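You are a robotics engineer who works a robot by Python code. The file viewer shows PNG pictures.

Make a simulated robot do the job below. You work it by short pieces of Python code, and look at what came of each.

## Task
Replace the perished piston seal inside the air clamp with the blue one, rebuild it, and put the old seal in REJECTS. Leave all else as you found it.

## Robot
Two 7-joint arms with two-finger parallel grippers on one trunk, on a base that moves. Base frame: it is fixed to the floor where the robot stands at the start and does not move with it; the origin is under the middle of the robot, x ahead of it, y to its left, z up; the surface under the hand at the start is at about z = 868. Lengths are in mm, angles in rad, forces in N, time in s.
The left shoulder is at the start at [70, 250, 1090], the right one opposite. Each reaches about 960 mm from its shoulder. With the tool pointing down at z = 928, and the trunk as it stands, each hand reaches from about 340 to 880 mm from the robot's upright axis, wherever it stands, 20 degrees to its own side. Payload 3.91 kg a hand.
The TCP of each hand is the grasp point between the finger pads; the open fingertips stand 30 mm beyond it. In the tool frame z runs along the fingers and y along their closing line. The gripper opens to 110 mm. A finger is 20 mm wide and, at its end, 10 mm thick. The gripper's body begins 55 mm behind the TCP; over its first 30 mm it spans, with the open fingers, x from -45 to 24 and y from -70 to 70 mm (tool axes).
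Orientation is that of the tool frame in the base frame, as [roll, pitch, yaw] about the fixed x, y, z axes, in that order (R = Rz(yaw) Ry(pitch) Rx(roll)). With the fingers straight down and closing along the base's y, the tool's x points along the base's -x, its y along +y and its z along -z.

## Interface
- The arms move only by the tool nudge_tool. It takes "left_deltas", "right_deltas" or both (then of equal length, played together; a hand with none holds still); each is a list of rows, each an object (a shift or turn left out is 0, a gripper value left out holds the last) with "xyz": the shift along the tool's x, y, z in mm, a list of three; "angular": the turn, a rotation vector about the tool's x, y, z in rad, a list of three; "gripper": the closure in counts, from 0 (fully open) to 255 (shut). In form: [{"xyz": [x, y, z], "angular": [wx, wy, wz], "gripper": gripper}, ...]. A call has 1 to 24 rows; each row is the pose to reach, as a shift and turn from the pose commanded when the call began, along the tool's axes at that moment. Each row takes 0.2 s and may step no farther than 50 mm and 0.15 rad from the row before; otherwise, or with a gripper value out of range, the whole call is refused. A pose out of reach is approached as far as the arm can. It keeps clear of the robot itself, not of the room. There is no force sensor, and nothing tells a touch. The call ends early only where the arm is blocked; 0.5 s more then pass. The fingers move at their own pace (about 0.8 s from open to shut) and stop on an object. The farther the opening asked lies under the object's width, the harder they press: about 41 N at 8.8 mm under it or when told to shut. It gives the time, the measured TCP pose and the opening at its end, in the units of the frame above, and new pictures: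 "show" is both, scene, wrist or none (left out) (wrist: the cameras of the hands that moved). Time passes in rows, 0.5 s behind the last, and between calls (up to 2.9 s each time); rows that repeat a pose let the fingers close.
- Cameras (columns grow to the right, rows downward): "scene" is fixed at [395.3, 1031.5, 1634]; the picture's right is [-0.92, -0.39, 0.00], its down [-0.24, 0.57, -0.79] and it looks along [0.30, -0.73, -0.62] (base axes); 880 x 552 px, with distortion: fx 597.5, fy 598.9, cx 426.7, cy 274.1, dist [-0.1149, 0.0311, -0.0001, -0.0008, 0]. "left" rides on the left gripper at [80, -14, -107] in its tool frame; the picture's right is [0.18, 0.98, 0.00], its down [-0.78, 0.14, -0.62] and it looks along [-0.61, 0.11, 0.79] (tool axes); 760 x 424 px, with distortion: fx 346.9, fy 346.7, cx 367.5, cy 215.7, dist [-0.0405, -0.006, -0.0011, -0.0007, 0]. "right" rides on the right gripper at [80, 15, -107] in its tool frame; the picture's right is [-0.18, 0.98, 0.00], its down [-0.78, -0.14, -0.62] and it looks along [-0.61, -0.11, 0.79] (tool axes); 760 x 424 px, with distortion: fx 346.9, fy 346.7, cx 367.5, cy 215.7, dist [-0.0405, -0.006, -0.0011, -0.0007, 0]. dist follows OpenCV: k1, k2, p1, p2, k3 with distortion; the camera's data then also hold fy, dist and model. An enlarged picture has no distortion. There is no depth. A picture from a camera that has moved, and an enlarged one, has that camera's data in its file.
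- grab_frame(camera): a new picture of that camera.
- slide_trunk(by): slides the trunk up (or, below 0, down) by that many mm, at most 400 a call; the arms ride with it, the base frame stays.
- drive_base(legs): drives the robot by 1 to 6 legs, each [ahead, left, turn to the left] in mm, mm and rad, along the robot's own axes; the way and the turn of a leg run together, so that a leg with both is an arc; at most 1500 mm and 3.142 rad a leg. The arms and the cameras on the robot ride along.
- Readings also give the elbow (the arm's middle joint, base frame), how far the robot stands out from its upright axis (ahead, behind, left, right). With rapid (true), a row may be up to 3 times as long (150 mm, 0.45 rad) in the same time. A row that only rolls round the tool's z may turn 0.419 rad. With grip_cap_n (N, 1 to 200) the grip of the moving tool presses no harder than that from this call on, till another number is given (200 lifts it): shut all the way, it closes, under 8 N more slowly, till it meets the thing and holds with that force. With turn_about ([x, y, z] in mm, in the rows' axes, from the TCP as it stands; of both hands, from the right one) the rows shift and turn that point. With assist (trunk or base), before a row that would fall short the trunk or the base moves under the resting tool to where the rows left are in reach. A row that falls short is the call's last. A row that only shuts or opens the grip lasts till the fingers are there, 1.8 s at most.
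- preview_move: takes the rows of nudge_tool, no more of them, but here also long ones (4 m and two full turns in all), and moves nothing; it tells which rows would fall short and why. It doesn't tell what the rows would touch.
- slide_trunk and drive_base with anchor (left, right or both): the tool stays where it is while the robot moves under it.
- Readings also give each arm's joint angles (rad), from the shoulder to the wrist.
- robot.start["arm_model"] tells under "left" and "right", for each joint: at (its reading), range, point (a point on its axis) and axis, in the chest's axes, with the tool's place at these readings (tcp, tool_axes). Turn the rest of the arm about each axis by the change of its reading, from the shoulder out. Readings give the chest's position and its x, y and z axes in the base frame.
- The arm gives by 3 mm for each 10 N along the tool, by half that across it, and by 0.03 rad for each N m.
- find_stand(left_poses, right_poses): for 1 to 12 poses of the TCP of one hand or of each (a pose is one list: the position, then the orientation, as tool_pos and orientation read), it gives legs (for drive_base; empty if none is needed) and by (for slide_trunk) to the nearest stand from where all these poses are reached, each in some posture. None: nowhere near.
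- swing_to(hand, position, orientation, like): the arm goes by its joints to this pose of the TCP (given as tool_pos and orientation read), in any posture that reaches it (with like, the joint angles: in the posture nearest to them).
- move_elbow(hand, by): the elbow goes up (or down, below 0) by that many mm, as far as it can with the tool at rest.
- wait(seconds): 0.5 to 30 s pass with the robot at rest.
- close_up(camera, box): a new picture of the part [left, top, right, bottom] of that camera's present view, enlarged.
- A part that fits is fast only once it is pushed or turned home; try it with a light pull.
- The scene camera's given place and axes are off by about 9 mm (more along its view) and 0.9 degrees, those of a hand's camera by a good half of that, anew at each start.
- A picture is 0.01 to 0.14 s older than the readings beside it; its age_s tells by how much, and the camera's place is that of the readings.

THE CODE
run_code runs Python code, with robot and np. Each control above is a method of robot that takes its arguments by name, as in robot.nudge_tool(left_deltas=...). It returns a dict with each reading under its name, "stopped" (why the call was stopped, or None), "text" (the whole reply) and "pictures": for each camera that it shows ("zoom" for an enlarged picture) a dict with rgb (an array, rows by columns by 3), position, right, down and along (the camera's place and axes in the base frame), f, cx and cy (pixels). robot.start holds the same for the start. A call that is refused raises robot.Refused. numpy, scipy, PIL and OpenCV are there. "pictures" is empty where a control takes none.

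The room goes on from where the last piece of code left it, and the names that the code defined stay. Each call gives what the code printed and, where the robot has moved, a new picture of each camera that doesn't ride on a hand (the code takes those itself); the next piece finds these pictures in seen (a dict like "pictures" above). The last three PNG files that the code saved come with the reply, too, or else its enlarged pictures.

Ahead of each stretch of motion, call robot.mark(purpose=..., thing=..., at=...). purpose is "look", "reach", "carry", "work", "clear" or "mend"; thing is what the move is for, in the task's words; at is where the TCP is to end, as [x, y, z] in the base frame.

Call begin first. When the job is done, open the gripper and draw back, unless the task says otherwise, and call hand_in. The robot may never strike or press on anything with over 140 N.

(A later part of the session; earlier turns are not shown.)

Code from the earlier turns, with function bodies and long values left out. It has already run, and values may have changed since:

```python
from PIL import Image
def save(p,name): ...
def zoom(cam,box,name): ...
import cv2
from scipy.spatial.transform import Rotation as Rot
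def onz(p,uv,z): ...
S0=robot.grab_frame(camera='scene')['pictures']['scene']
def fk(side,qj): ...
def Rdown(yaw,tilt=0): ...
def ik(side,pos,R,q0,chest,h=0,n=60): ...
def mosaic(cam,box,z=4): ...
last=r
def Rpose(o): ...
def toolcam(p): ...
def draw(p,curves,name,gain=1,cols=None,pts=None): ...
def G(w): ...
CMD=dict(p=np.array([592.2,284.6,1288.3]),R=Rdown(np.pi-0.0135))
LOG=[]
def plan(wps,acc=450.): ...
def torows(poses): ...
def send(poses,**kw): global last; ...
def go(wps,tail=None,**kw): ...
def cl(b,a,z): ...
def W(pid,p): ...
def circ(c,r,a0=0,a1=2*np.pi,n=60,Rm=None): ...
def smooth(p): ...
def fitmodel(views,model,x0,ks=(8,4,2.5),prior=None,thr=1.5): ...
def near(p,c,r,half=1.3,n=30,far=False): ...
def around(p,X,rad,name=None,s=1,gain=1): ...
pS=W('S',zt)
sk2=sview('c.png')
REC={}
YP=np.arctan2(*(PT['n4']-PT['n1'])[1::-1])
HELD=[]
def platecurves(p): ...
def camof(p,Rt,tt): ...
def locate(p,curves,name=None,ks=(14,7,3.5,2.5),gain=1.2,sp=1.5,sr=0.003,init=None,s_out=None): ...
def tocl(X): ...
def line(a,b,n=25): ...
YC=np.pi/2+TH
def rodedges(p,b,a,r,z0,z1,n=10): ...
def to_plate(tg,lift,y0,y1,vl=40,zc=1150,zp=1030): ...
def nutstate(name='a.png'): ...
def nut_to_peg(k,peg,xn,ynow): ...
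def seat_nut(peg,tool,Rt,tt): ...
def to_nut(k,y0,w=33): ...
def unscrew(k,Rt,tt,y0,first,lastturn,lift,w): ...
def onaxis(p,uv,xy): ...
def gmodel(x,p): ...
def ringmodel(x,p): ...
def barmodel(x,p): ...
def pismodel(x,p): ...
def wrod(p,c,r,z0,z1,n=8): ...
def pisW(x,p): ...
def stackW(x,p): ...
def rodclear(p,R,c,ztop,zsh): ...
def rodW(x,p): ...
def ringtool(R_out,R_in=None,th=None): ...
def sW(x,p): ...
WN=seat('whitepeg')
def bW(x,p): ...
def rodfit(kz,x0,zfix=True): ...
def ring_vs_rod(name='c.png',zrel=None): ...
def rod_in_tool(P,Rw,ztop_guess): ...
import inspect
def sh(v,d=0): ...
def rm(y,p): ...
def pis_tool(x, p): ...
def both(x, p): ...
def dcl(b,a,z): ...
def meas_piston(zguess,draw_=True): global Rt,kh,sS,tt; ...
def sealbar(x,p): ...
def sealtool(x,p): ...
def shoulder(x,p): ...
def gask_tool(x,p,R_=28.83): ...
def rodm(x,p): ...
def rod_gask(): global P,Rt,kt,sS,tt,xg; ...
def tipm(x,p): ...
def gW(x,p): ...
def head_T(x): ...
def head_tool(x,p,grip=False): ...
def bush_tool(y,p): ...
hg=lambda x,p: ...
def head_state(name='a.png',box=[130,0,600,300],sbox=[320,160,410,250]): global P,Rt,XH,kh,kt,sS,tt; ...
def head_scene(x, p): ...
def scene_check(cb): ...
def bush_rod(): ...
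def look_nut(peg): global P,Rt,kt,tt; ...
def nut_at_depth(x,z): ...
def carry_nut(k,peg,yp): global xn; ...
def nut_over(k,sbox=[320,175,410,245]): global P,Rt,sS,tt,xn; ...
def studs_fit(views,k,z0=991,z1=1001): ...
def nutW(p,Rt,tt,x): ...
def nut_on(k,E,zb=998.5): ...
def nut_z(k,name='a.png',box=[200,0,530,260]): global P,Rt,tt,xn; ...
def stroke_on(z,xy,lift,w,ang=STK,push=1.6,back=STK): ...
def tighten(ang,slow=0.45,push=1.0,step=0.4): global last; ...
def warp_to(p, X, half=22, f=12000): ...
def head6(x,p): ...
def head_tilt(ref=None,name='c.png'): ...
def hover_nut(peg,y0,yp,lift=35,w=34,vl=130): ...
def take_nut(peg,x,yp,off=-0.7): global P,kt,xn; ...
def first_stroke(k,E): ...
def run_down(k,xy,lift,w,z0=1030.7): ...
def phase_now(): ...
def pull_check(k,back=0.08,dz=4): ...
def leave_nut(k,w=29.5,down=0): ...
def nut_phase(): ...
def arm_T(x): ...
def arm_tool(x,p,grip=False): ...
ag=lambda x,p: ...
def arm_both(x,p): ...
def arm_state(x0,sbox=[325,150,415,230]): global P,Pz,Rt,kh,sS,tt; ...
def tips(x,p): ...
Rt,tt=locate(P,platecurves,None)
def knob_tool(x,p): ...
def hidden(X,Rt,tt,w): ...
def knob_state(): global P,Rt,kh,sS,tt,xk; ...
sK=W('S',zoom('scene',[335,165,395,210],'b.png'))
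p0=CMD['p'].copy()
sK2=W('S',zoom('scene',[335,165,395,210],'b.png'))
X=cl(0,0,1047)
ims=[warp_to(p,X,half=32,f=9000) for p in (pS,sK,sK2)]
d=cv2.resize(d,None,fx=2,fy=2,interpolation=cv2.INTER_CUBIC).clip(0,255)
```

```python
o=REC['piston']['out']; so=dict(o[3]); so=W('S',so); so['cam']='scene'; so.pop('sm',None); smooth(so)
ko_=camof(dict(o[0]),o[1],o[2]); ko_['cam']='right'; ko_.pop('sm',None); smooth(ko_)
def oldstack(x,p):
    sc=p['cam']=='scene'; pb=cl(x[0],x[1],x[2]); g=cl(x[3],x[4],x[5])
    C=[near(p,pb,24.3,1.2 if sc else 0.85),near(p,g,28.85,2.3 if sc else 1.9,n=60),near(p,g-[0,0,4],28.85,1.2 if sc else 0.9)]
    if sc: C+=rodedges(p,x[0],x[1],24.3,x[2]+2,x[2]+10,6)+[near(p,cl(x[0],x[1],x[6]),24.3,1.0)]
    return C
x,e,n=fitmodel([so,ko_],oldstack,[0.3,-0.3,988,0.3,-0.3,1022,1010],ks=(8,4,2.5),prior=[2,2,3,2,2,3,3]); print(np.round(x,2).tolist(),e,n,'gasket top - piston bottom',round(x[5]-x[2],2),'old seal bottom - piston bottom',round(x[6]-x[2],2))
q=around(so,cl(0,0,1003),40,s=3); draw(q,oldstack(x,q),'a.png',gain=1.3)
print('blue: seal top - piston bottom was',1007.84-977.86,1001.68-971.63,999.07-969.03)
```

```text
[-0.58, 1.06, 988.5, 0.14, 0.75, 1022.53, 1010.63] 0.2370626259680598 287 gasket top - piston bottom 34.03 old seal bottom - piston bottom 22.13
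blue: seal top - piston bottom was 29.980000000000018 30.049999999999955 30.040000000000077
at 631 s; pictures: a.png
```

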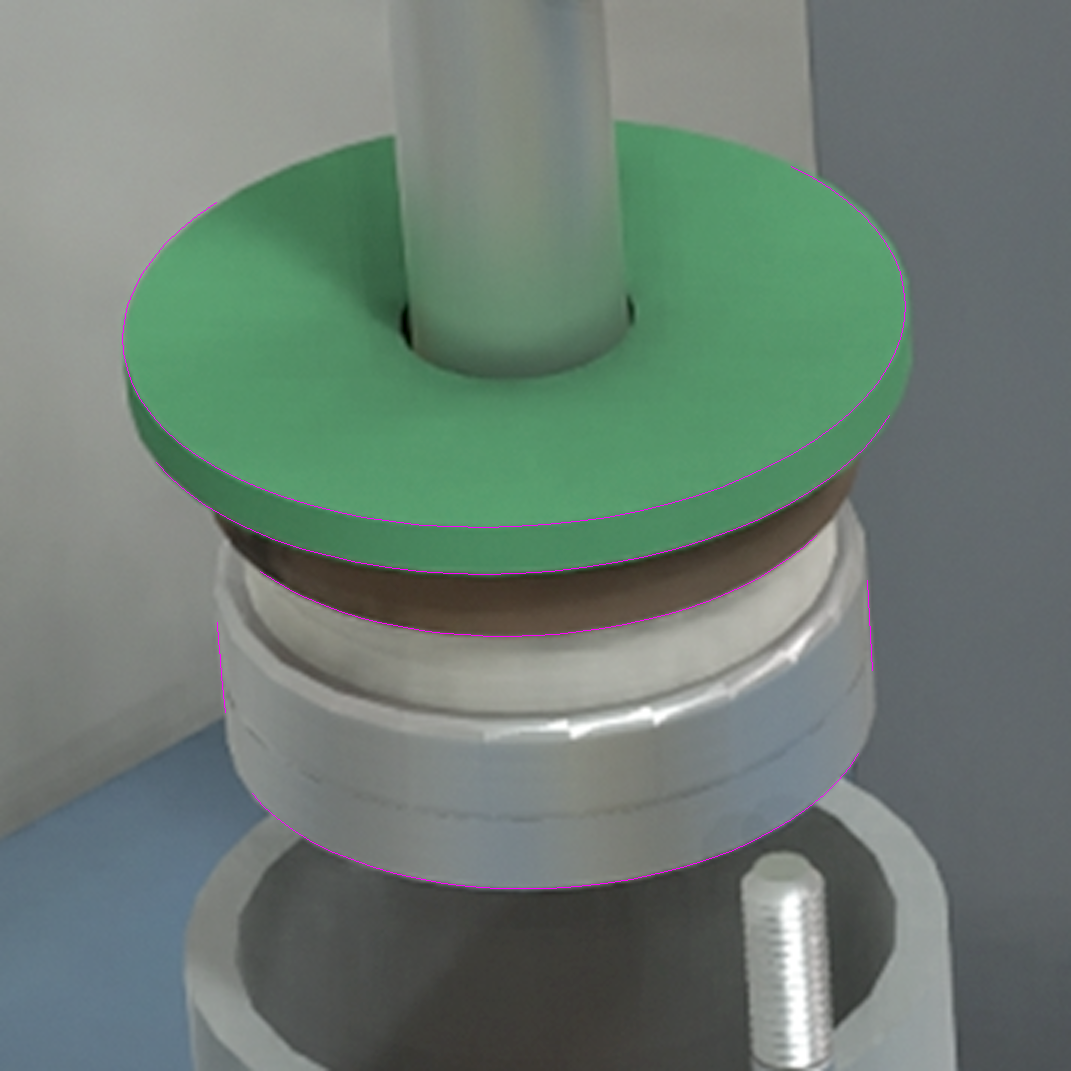

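```python
robot.mark(purpose='clear',thing='black knob',at=cl(0,0,1120).tolist())
p0=CMD['p'].copy(); pe=np.r_[p0[:2],1076.0]
send([(pe,CMD['R'],None),(pe,CMD['R'],G(37))]); HELD[:]=[]
tg=np.r_[WN[:2],930]+[-1.5,2.3,0]
robot.mark(purpose='reach',thing='old seal',at=np.r_[WN[:2],905].tolist())
wps=to_plate(tg,25,YC,YP,vl=120,zc=1128,zp=1005); wps[-3]['g']=G(61)
ps=plan(wps); print([np.round(p).tolist() for p,R,g in ps])
r=robot.preview_move(right_deltas=torows(ps[:24])); assert 'every row is in reach' in r['text'],r['text']
go(wps)
P=mosaic('right',[200,0,530,240],3); Rt,tt=locate(P,platecurves,None); kt=toolcam(P); smooth(kt)
def seal_tool(x,p):
    c=np.array(x[:3]); return [circ(c,24.2,-1.25,1.45,40),circ(c,24.2,np.pi-1.0,np.pi+1.0,30),near(p,c+[0,0,8],24.2,0.8)]
x0=(np.r_[WN[:2],885.9]-tt)@Rt; xs_,e,n=fitmodel([kt],seal_tool,x0,ks=(12,6,3),prior=[2,2,0.1]); print(x0,np.round(xs_,2).tolist(),e,n)
draw(kt,seal_tool(xs_,kt),'a.png')
sT=W('S',zoom('scene',[335,315,455,400],'b.png'))
sF=W('S',zoom('scene',[315,150,435,295],'c.png'))
```

```text
[2 rows] t=631.9 cmd=[ 890.7  160.6 1076. ] err=[-0.7 -0.7  1.1] rot=[-2.8 -4.7  6.6] w=37.0 q=[1.38, 0.68, -1.29, 1.39, -1.76, 1.7, -0.97] chestz=1282.4
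[[891.0, 161.0, 1085.0], [891.0, 161.0, 1108.0], [871.0, 146.0, 1125.0], [835.0, 118.0, 1115.0], [799.0, 90.0, 1104.0], [764.0, 62.0, 1093.0], [728.0, 35.0, 1083.0], [692.0, 7.0, 1072.0], [656.0, -21.0, 1061.0], [620.0, -48.0, 1051.0], [584.0, -76.0, 1040.0], [548.0, -104.0, 1029.0], [513.0, -131.0, 1019.0], [478.0, -158.0, 1003.0], [466.0, -167.0, 970.0], [466.0, -167.0, 950.0], [466.0, -167.0, 938.0], [466.0, -167.0, 930.0]]
[18 rows] t=636.4 cmd=[ 466.2 -167.1  930. ] err=[ 1.9 -2.4 -0.3] rot=[ 0.4 -1.8  5.3] w=60.8 q=[1.01, 1.89, -1.65, 2.03, -1.7, 0.94, -1.09] chestz=1283.8
locate: n 124 of 188 med 0.25 vs reading [ 0.9  1.  -0.6] [ 0.1 -0.5 -1.1] | vs cmd [3.07, -1.86, -0.63] [ 0.5 -3.9  2.8]
[-1.  -1.5 43.5] [-0.56, -2.09, 44.15] 0.16349179326501956 102
at 636 s; pictures: scene, a.png, b.png, c.png
```

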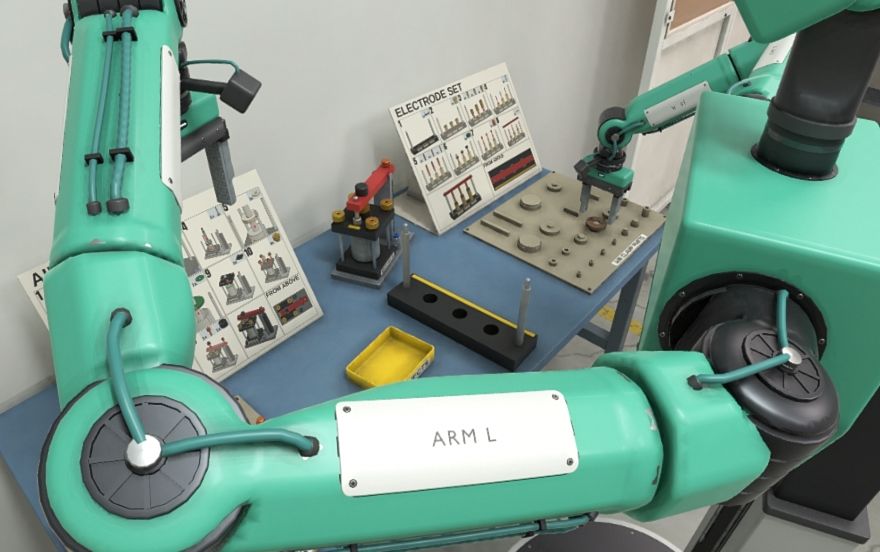

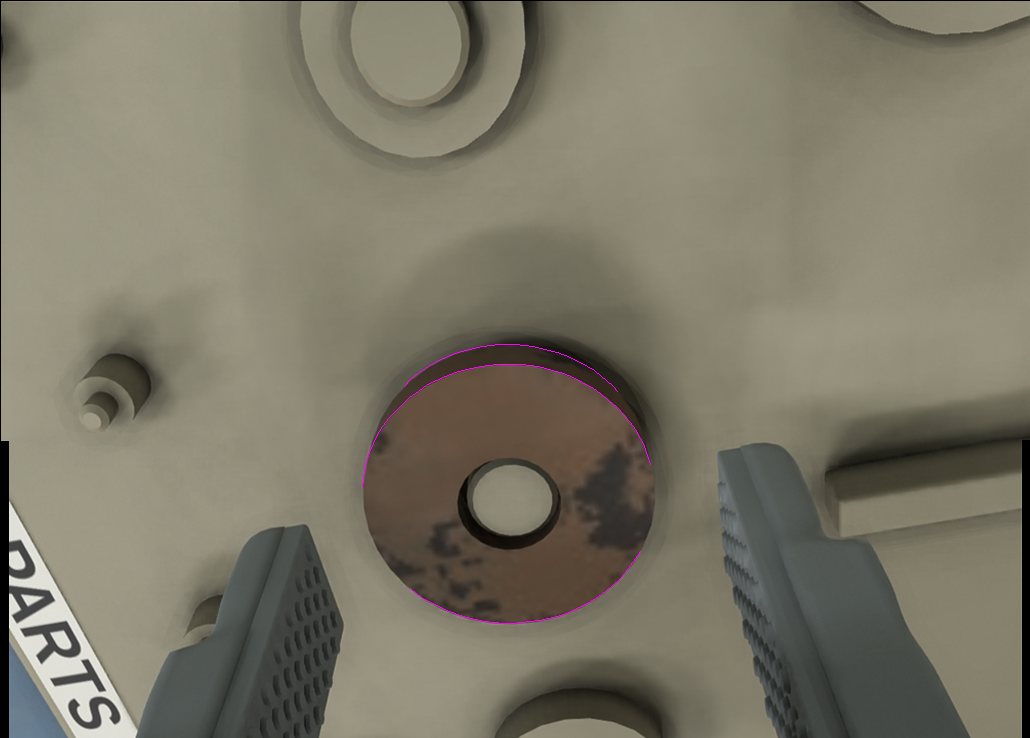

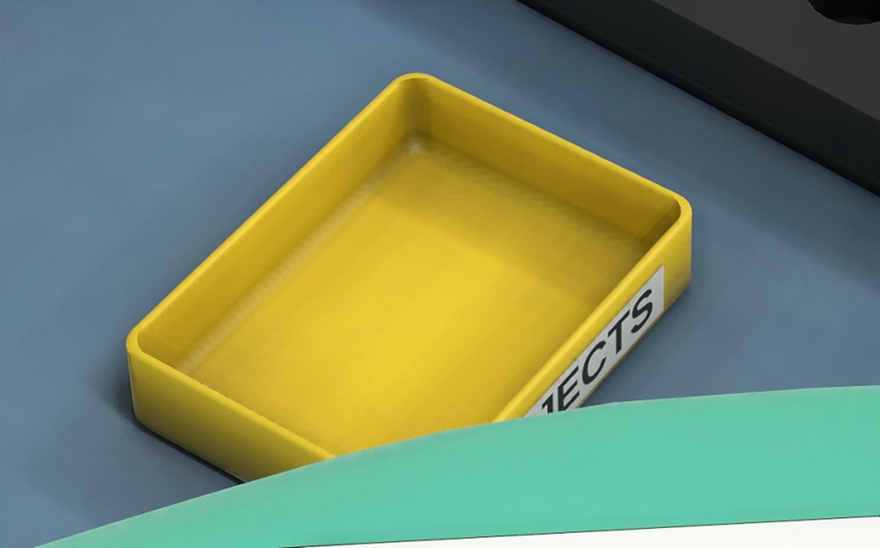

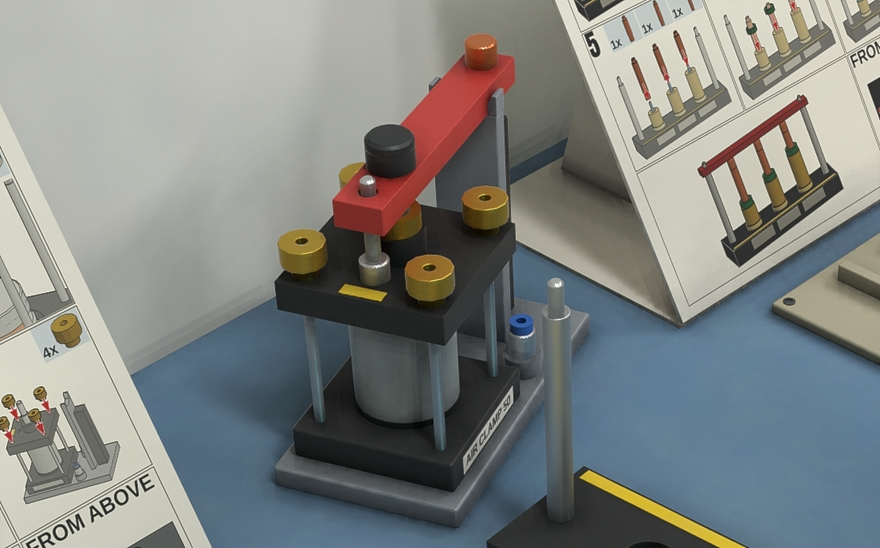

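```python
sF2=W('S',zoom('scene',[325,152,405,240],'b.png'))
ims=[warp_to(p,cl(0,-30,1025),half=85,f=5000) for p in (pS,sF2)]
d=np.stack([ims[0].mean(2),ims[1].mean(2),ims[1].mean(2)],2); d=cv2.resize(d,None,fx=1.5,fy=1.5,interpolation=cv2.INTER_CUBIC).clip(0,255)
Image.fromarray((255*(d/255.)**(1/1.6)).astype(np.uint8)).save('c.png')
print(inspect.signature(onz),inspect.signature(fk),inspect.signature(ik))
# tray: bottom corners on the table, rim corners above them
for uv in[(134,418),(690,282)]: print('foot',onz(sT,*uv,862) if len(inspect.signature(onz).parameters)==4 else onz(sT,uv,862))
oz=lambda uv,z: onz(sT,*uv,z) if len(inspect.signature(onz).parameters)==4 else onz(sT,uv,z)
for z in(888,892,896): print(z,[np.round(oz(uv,z)).tolist() for uv in[(122,340),(414,66),(699,203),(127,342),(692,212)]])
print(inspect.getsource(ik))
```

```text
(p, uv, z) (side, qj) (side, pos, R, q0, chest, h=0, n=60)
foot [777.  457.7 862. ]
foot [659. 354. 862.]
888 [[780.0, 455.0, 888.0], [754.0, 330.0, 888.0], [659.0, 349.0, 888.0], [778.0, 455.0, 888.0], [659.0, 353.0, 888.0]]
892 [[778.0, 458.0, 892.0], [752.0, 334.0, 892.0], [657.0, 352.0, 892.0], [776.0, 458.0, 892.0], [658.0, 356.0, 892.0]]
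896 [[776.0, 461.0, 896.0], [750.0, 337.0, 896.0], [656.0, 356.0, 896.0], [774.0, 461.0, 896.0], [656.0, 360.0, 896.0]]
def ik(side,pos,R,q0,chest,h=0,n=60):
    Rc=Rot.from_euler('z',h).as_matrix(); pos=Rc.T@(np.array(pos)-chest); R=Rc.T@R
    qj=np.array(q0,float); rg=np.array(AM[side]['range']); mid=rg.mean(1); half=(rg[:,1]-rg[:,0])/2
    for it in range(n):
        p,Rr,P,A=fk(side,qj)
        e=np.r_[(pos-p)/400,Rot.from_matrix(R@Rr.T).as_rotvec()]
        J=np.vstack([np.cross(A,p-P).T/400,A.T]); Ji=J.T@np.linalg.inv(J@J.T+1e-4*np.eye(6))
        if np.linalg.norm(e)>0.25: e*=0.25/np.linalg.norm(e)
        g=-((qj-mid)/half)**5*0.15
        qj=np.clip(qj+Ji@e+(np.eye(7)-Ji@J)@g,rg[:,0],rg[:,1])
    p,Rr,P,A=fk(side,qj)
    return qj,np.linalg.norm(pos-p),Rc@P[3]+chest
at 636 s; pictures: b.png, c.png
```

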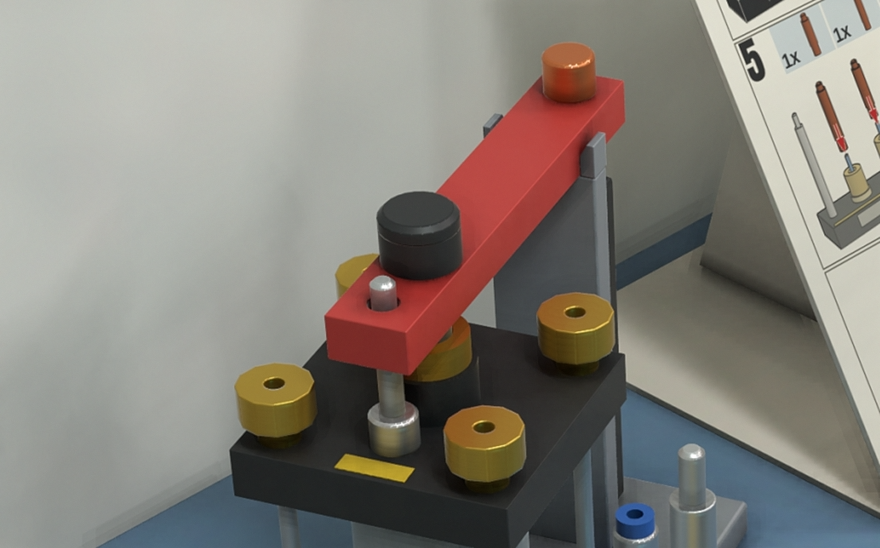

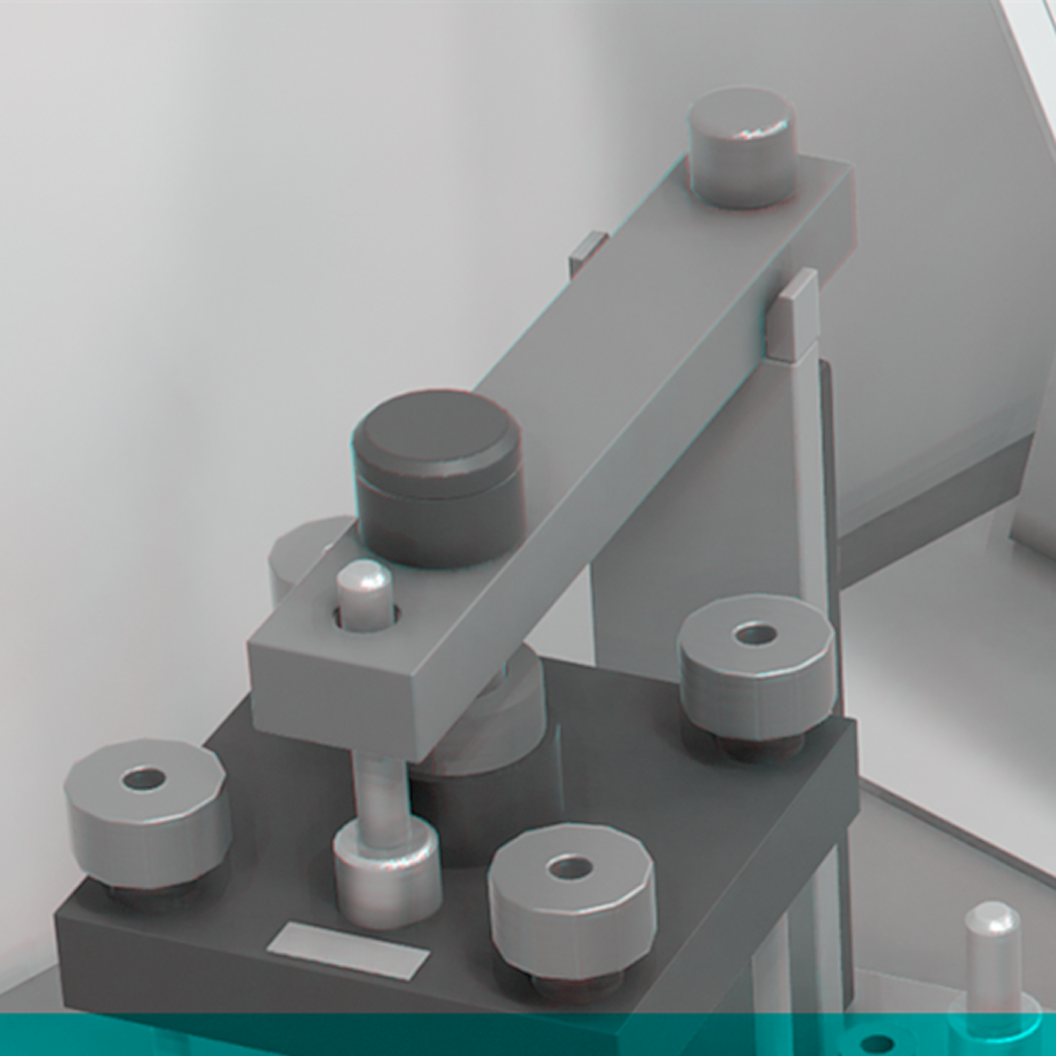

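```python
TC=np.array([718,404.5]); YT=1.365
chest=np.array(last['chest position']); h=-0.016; Rc=Rot.from_euler('z',h).as_matrix()
qj=np.array(last['right_joint angles'])
def seg_pt(A,B,X):
    t=np.clip((X-A)@(B-A)/((B-A)@(B-A)),0,1); return np.linalg.norm(A+t*(B-A)-X)
posts=[np.array([774,215,1036.]),np.array([530,285,1036.])]
for p in([468,-169,990],[540,0,1050],[620,170,1095],[660,265,1095],[718,404,1040],[718,404,950],[718,404,896]):
    qj,er,el=ik('right',p,Rdown(YT),qj,chest,h); _,_,Pj,_=fk('right',qj); Pw=Pj@Rc.T+chest
    print(p,np.round(qj,2).tolist(),round(er,1),'elbow',np.round(el).tolist(),[round(min(seg_pt(Pw[1],Pw[3],X),seg_pt(Pw[3],Pw[5],X),seg_pt(Pw[5],np.array(p)+[0,0,55],X))) for X in posts])
d=Rt@nut_at_depth(xs_,43.5); d[2]=0
tg=np.r_[CMD['p'][:2]+d[:2],CMD['p'][2]-20.6]
go([dict(p=tg+[0,0,11],v=70,r=5),dict(p=tg,v=40)],tail=255); print(last['right_width']); assert 45<last['right_width']<50
P=mosaic('right',[260,90,470,260],4); kt=toolcam(P); smooth(kt)
xs2,e,n=fitmodel([kt],seal_tool,[0,0,23],ks=(12,6,3),prior=[2,2,1]); print(np.round(xs2,2).tolist(),e,n); draw(kt,seal_tool(xs2,kt),'a.png')
```

```text
[468, -169, 990] [0.75, 1.98, -1.33, 2.08, -1.55, 0.96, -1.25] 0.0 elbow [164.0, -183.0, 1392.0] [491, 376]
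[540, 0, 1050] [0.62, 1.71, -0.83, 2.34, -1.64, 1.35, -0.69] 0.0 elbow [246.0, -209.0, 1324.0] [325, 293]
[620, 170, 1095] [1.55, 1.1, -1.55, 2.29, -1.57, 1.58, -0.2] 0.0 elbow [456.0, -162.0, 1281.0] [197, 185]
[660, 265, 1095] [1.7, 0.8, -1.72, 2.15, -1.52, 1.47, -0.04] 0.0 elbow [551.0, -87.0, 1321.0] [169, 174]
[718, 404, 1040] [1.61, 0.39, -1.77, 1.82, -1.57, 1.39, 0.04] 0.0 elbow [639.0, 49.0, 1298.0] [206, 230]
[718, 404, 950] [1.43, 0.38, -1.78, 1.76, -1.75, 1.34, 0.03] 0.0 elbow [636.0, 53.0, 1227.0] [172, 209]
[718, 404, 896] [1.31, 0.37, -1.78, 1.69, -1.85, 1.31, 0.01] 0.0 elbow [629.0, 58.0, 1185.0] [138, 178]
[4 rows] t=638.2 cmd=[ 464.4 -166.6  909.4] err=[ 2.2 -2.4  2.2] rot=[1.1 0.2 4.3] w=47.1 q=[0.99, 1.87, -1.68, 2.0, -1.71, 0.89, -1.08] chestz=1283.8
47.1
[0.08, -0.02, 24.63] 0.2656004649382685 100
at 638 s; pictures: scene, a.png
```

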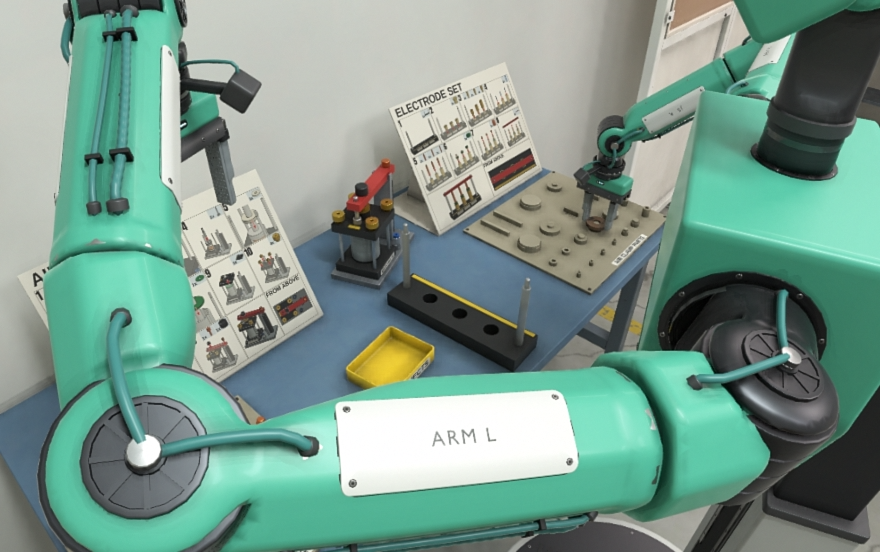

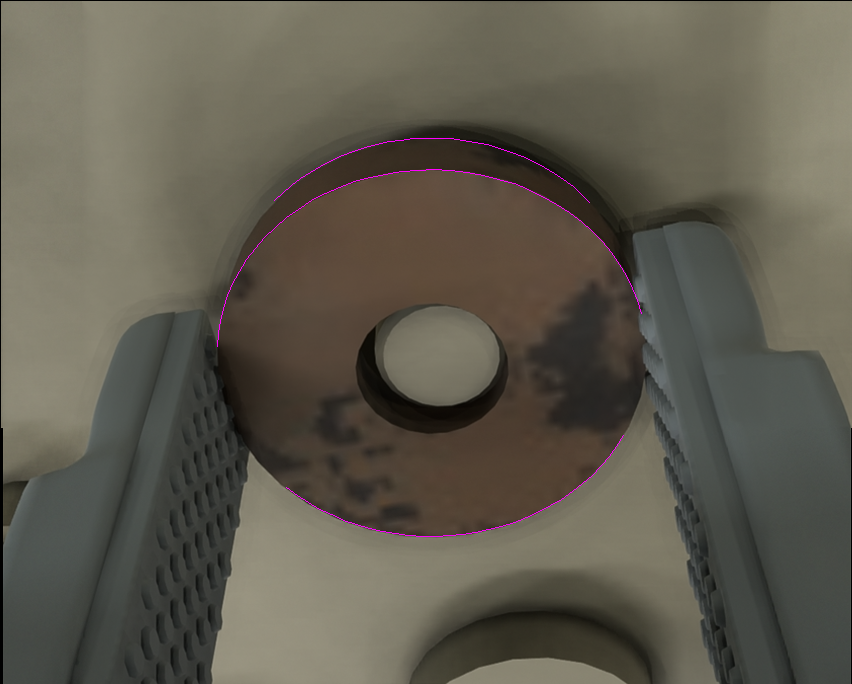

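```python
p0=CMD['p'].copy(); tg=np.r_[TC,945]
robot.mark(purpose='carry',thing='old seal',at=np.r_[TC,897].tolist())
wps=[dict(p=p0+[0,0,12],v=60),dict(p=np.r_[p0[:2],985],r=50),dict(p=[650,240,1085],R=Rdown(YT),r=90),dict(p=np.r_[TC,1040],r=55),dict(p=tg+[0,0,20]),dict(p=tg,v=70)]
ps=plan(wps); print(len(ps),[np.round(p).tolist() for p,R,g in ps])
r=robot.preview_move(right_deltas=torows(ps[:24])); assert 'every row is in reach' in r['text'],r['text']
go(wps); print(last['right_elbow'])
P=robot.grab_frame(camera='right')['pictures']['right']; save(P,'a.png')
Pm=mosaic('right',[180,0,560,270],2); Rt,tt=Rpose(last['right_orientation']),np.array(last['right_tool_pos'])+[0.8,0.4,0.6]
kh=camof(Pm,Rt,tt); cs=np.array([(778.5,457.5,891),(752.5,333,891),(657.5,351.5,891),(683.5,476,891),(778.5,457.5,891)])
draw(kh,[np.concatenate([line(cs[i],cs[i+1]) for i in range(4)]),circ(np.r_[tt[:2],865],24.3)],'b.png')
zoom('scene',[335,290,455,400],'c.png')
```

```text
21 [[464.0, -167.0, 917.0], [464.0, -167.0, 932.0], [465.0, -165.0, 964.0], [479.0, -135.0, 992.0], [497.0, -95.0, 1003.0], [516.0, -54.0, 1013.0], [534.0, -13.0, 1023.0], [553.0, 28.0, 1033.0], [572.0, 68.0, 1043.0], [590.0, 109.0, 1053.0], [609.0, 150.0, 1063.0], [628.0, 191.0, 1071.0], [646.0, 233.0, 1075.0], [664.0, 275.0, 1072.0], [682.0, 317.0, 1064.0], [699.0, 358.0, 1053.0], [714.0, 395.0, 1031.0], [718.0, 404.0, 992.0], [718.0, 404.0, 967.0], [718.0, 404.0, 953.0], [718.0, 404.0, 945.0]]
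[21 rows] t=643.6 cmd=[718.  404.5 945. ] err=[-3.   0.  -1.5] rot=[-0.3 -1.6  4. ] w=47.1 q=[1.18, 0.41, -1.48, 1.79, -1.94, 1.58, -0.02] chestz=1279.3
[612.8, 45.9, 1139.9]
at 644 s; pictures: scene, a.png, b.png, c.png
```

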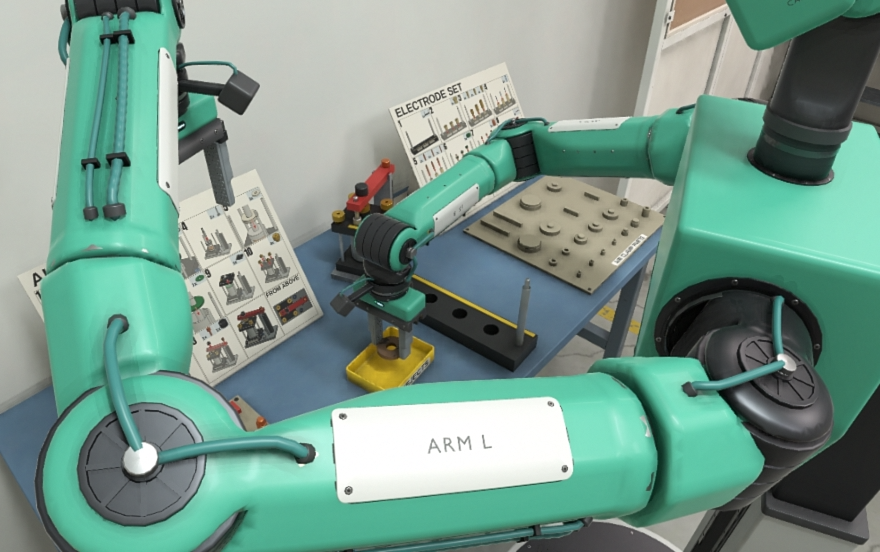

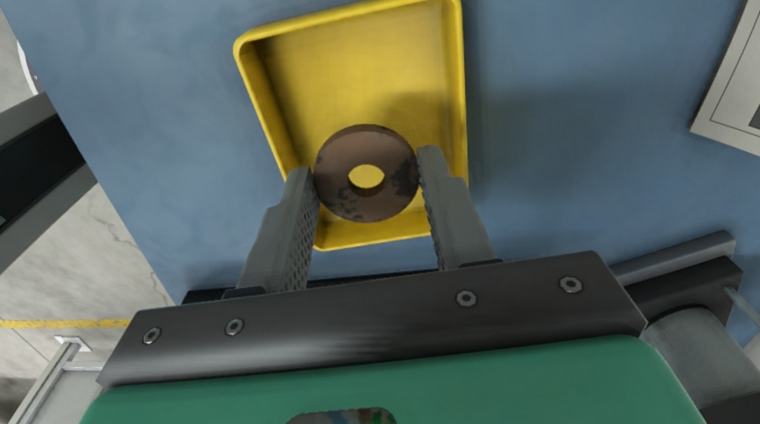

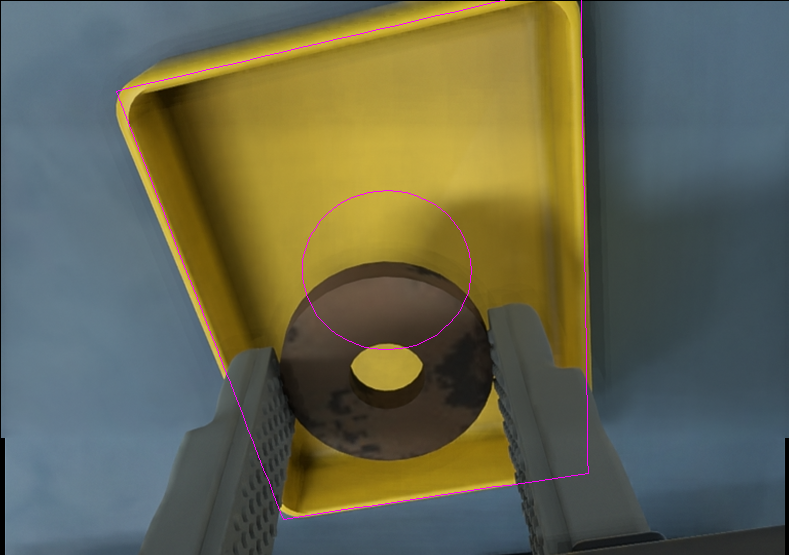

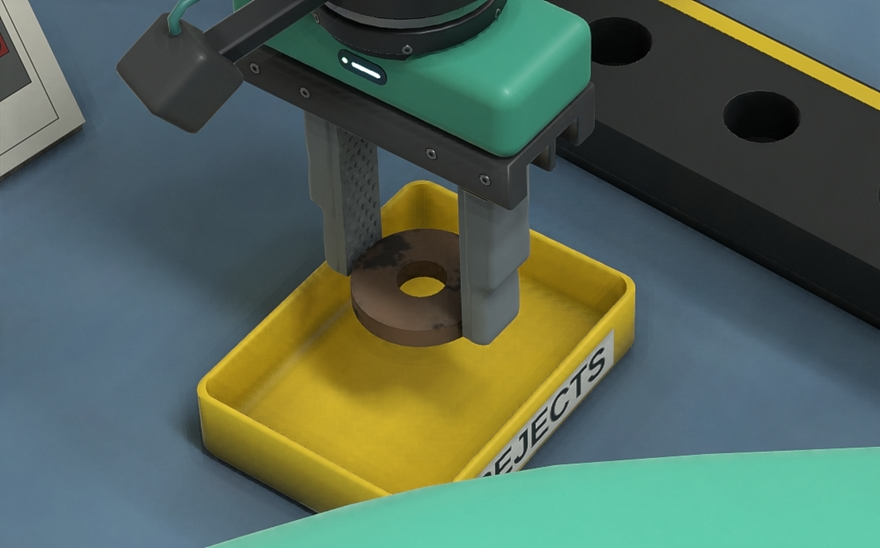

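```python
tg=np.r_[TC+[1.8,-0.3],898.0]
go([dict(p=tg+[0,0,14],v=80,r=5),dict(p=tg,v=35)]); print(last['right_elbow'])
Pm=mosaic('right',[180,0,560,270],2); save(Pm,'a.png')
zoom('scene',[335,300,455,400],'b.png')
```

```text
[5 rows] t=644.9 cmd=[719.8 404.2 898. ] err=[-2.  -0.9 -0.9] rot=[0.1 0.6 4. ] w=47.1 q=[1.13, 0.4, -1.52, 1.73, -2.0, 1.51, -0.05] chestz=1279.3
[605.8, 50.8, 1120.0]
at 645 s; pictures: scene, a.png, b.png
```

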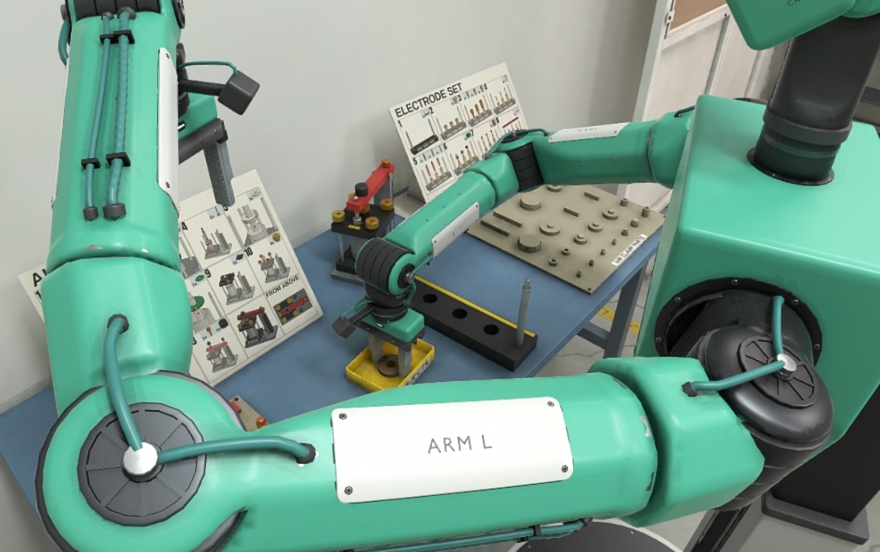

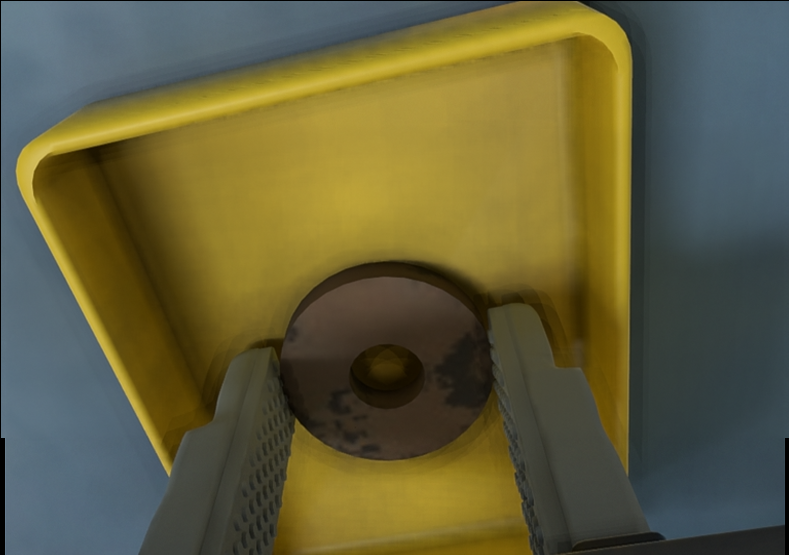

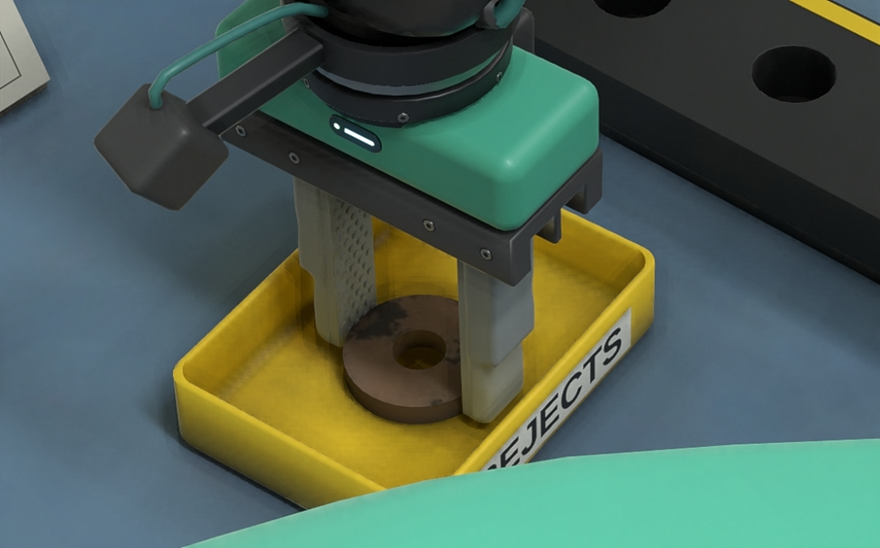

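```python
p0=CMD['p'].copy(); tg=np.array([690,350,1110])
robot.mark(purpose='clear',thing='old seal',at=tg.tolist())
send([(p0,CMD['R'],G(56))])
wps=[dict(p=p0+[0,0,45],v=120),dict(p=p0+[0,0,120],g=0,r=50),dict(p=tg)]
ps=plan(wps); r=robot.preview_move(right_deltas=torows(ps)); assert 'every row is in reach' in r['text'],r['text']
go(wps)
sE=robot.grab_frame(camera='scene')['pictures']['scene']
a_=np.asarray(S0['rgb']).astype(np.uint8); b_=np.asarray(sE['rgb']).astype(np.uint8)
Image.fromarray(np.vstack([a_,b_])).save('a.png')
zoom('scene',[335,300,455,400],'b.png')
Pm=mosaic('right',[120,0,640,300],2); save(Pm,'c.png')
```

```text
[1 rows] t=645.4 cmd=[719.8 404.2 898. ] err=[-2.  -0.6 -0.8] rot=[-1.8  1.   4. ] w=56.4 q=[1.13, 0.4, -1.52, 1.73, -2.0, 1.52, -0.05] chestz=1279.3
[9 rows] t=647.6 cmd=[ 690.  350. 1110.] err=[-1.2 -1.8  1.3] rot=[ 1.6 -2.   4. ] w=110.2 q=[1.43, 0.56, -1.35, 2.01, -1.62, 1.75, 0.05] chestz=1281.1
at 648 s; pictures: scene, a.png, b.png, c.png
```

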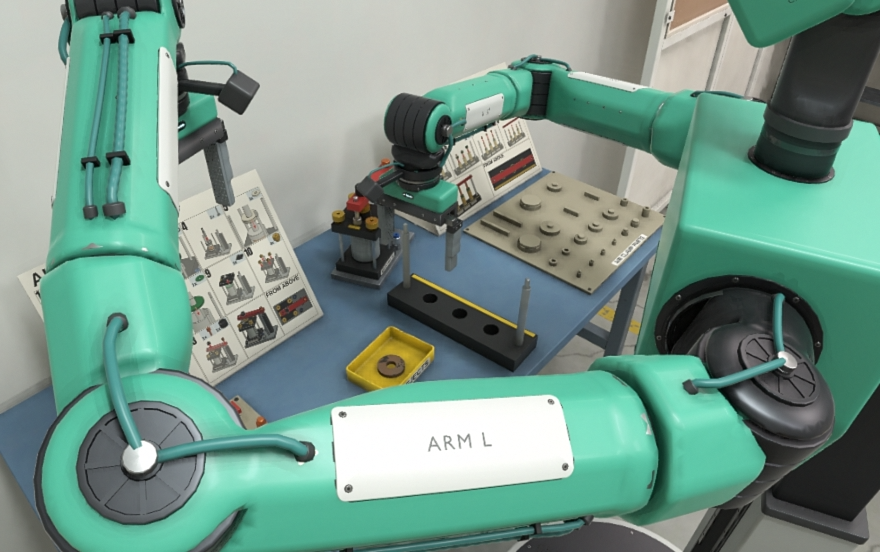

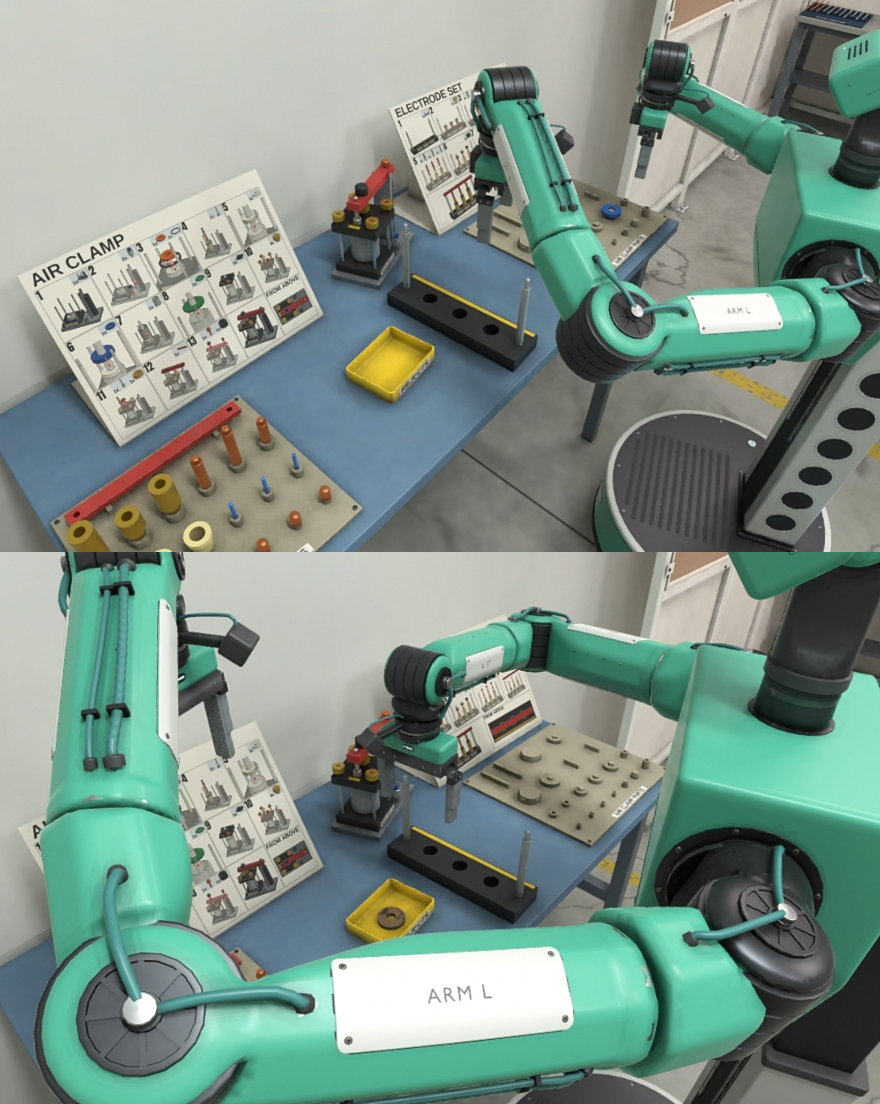

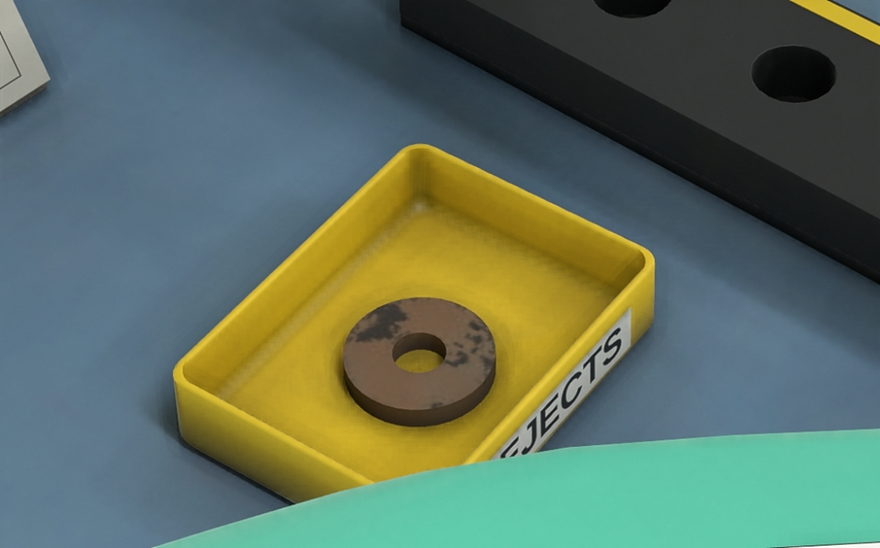

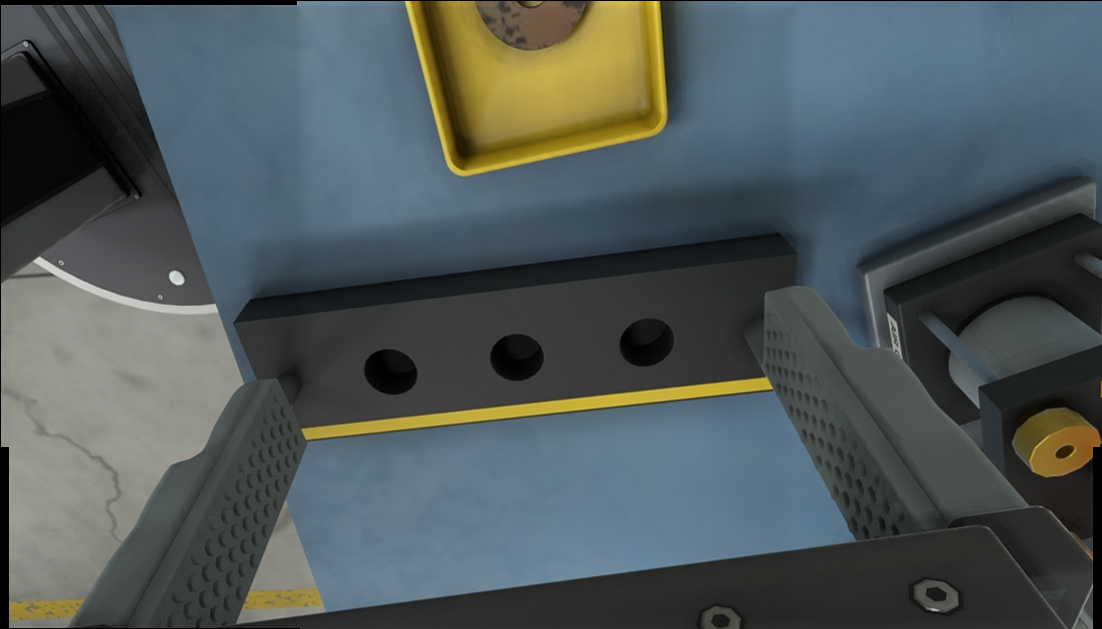

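Request:
hand_in()

```text
Handed in.
```

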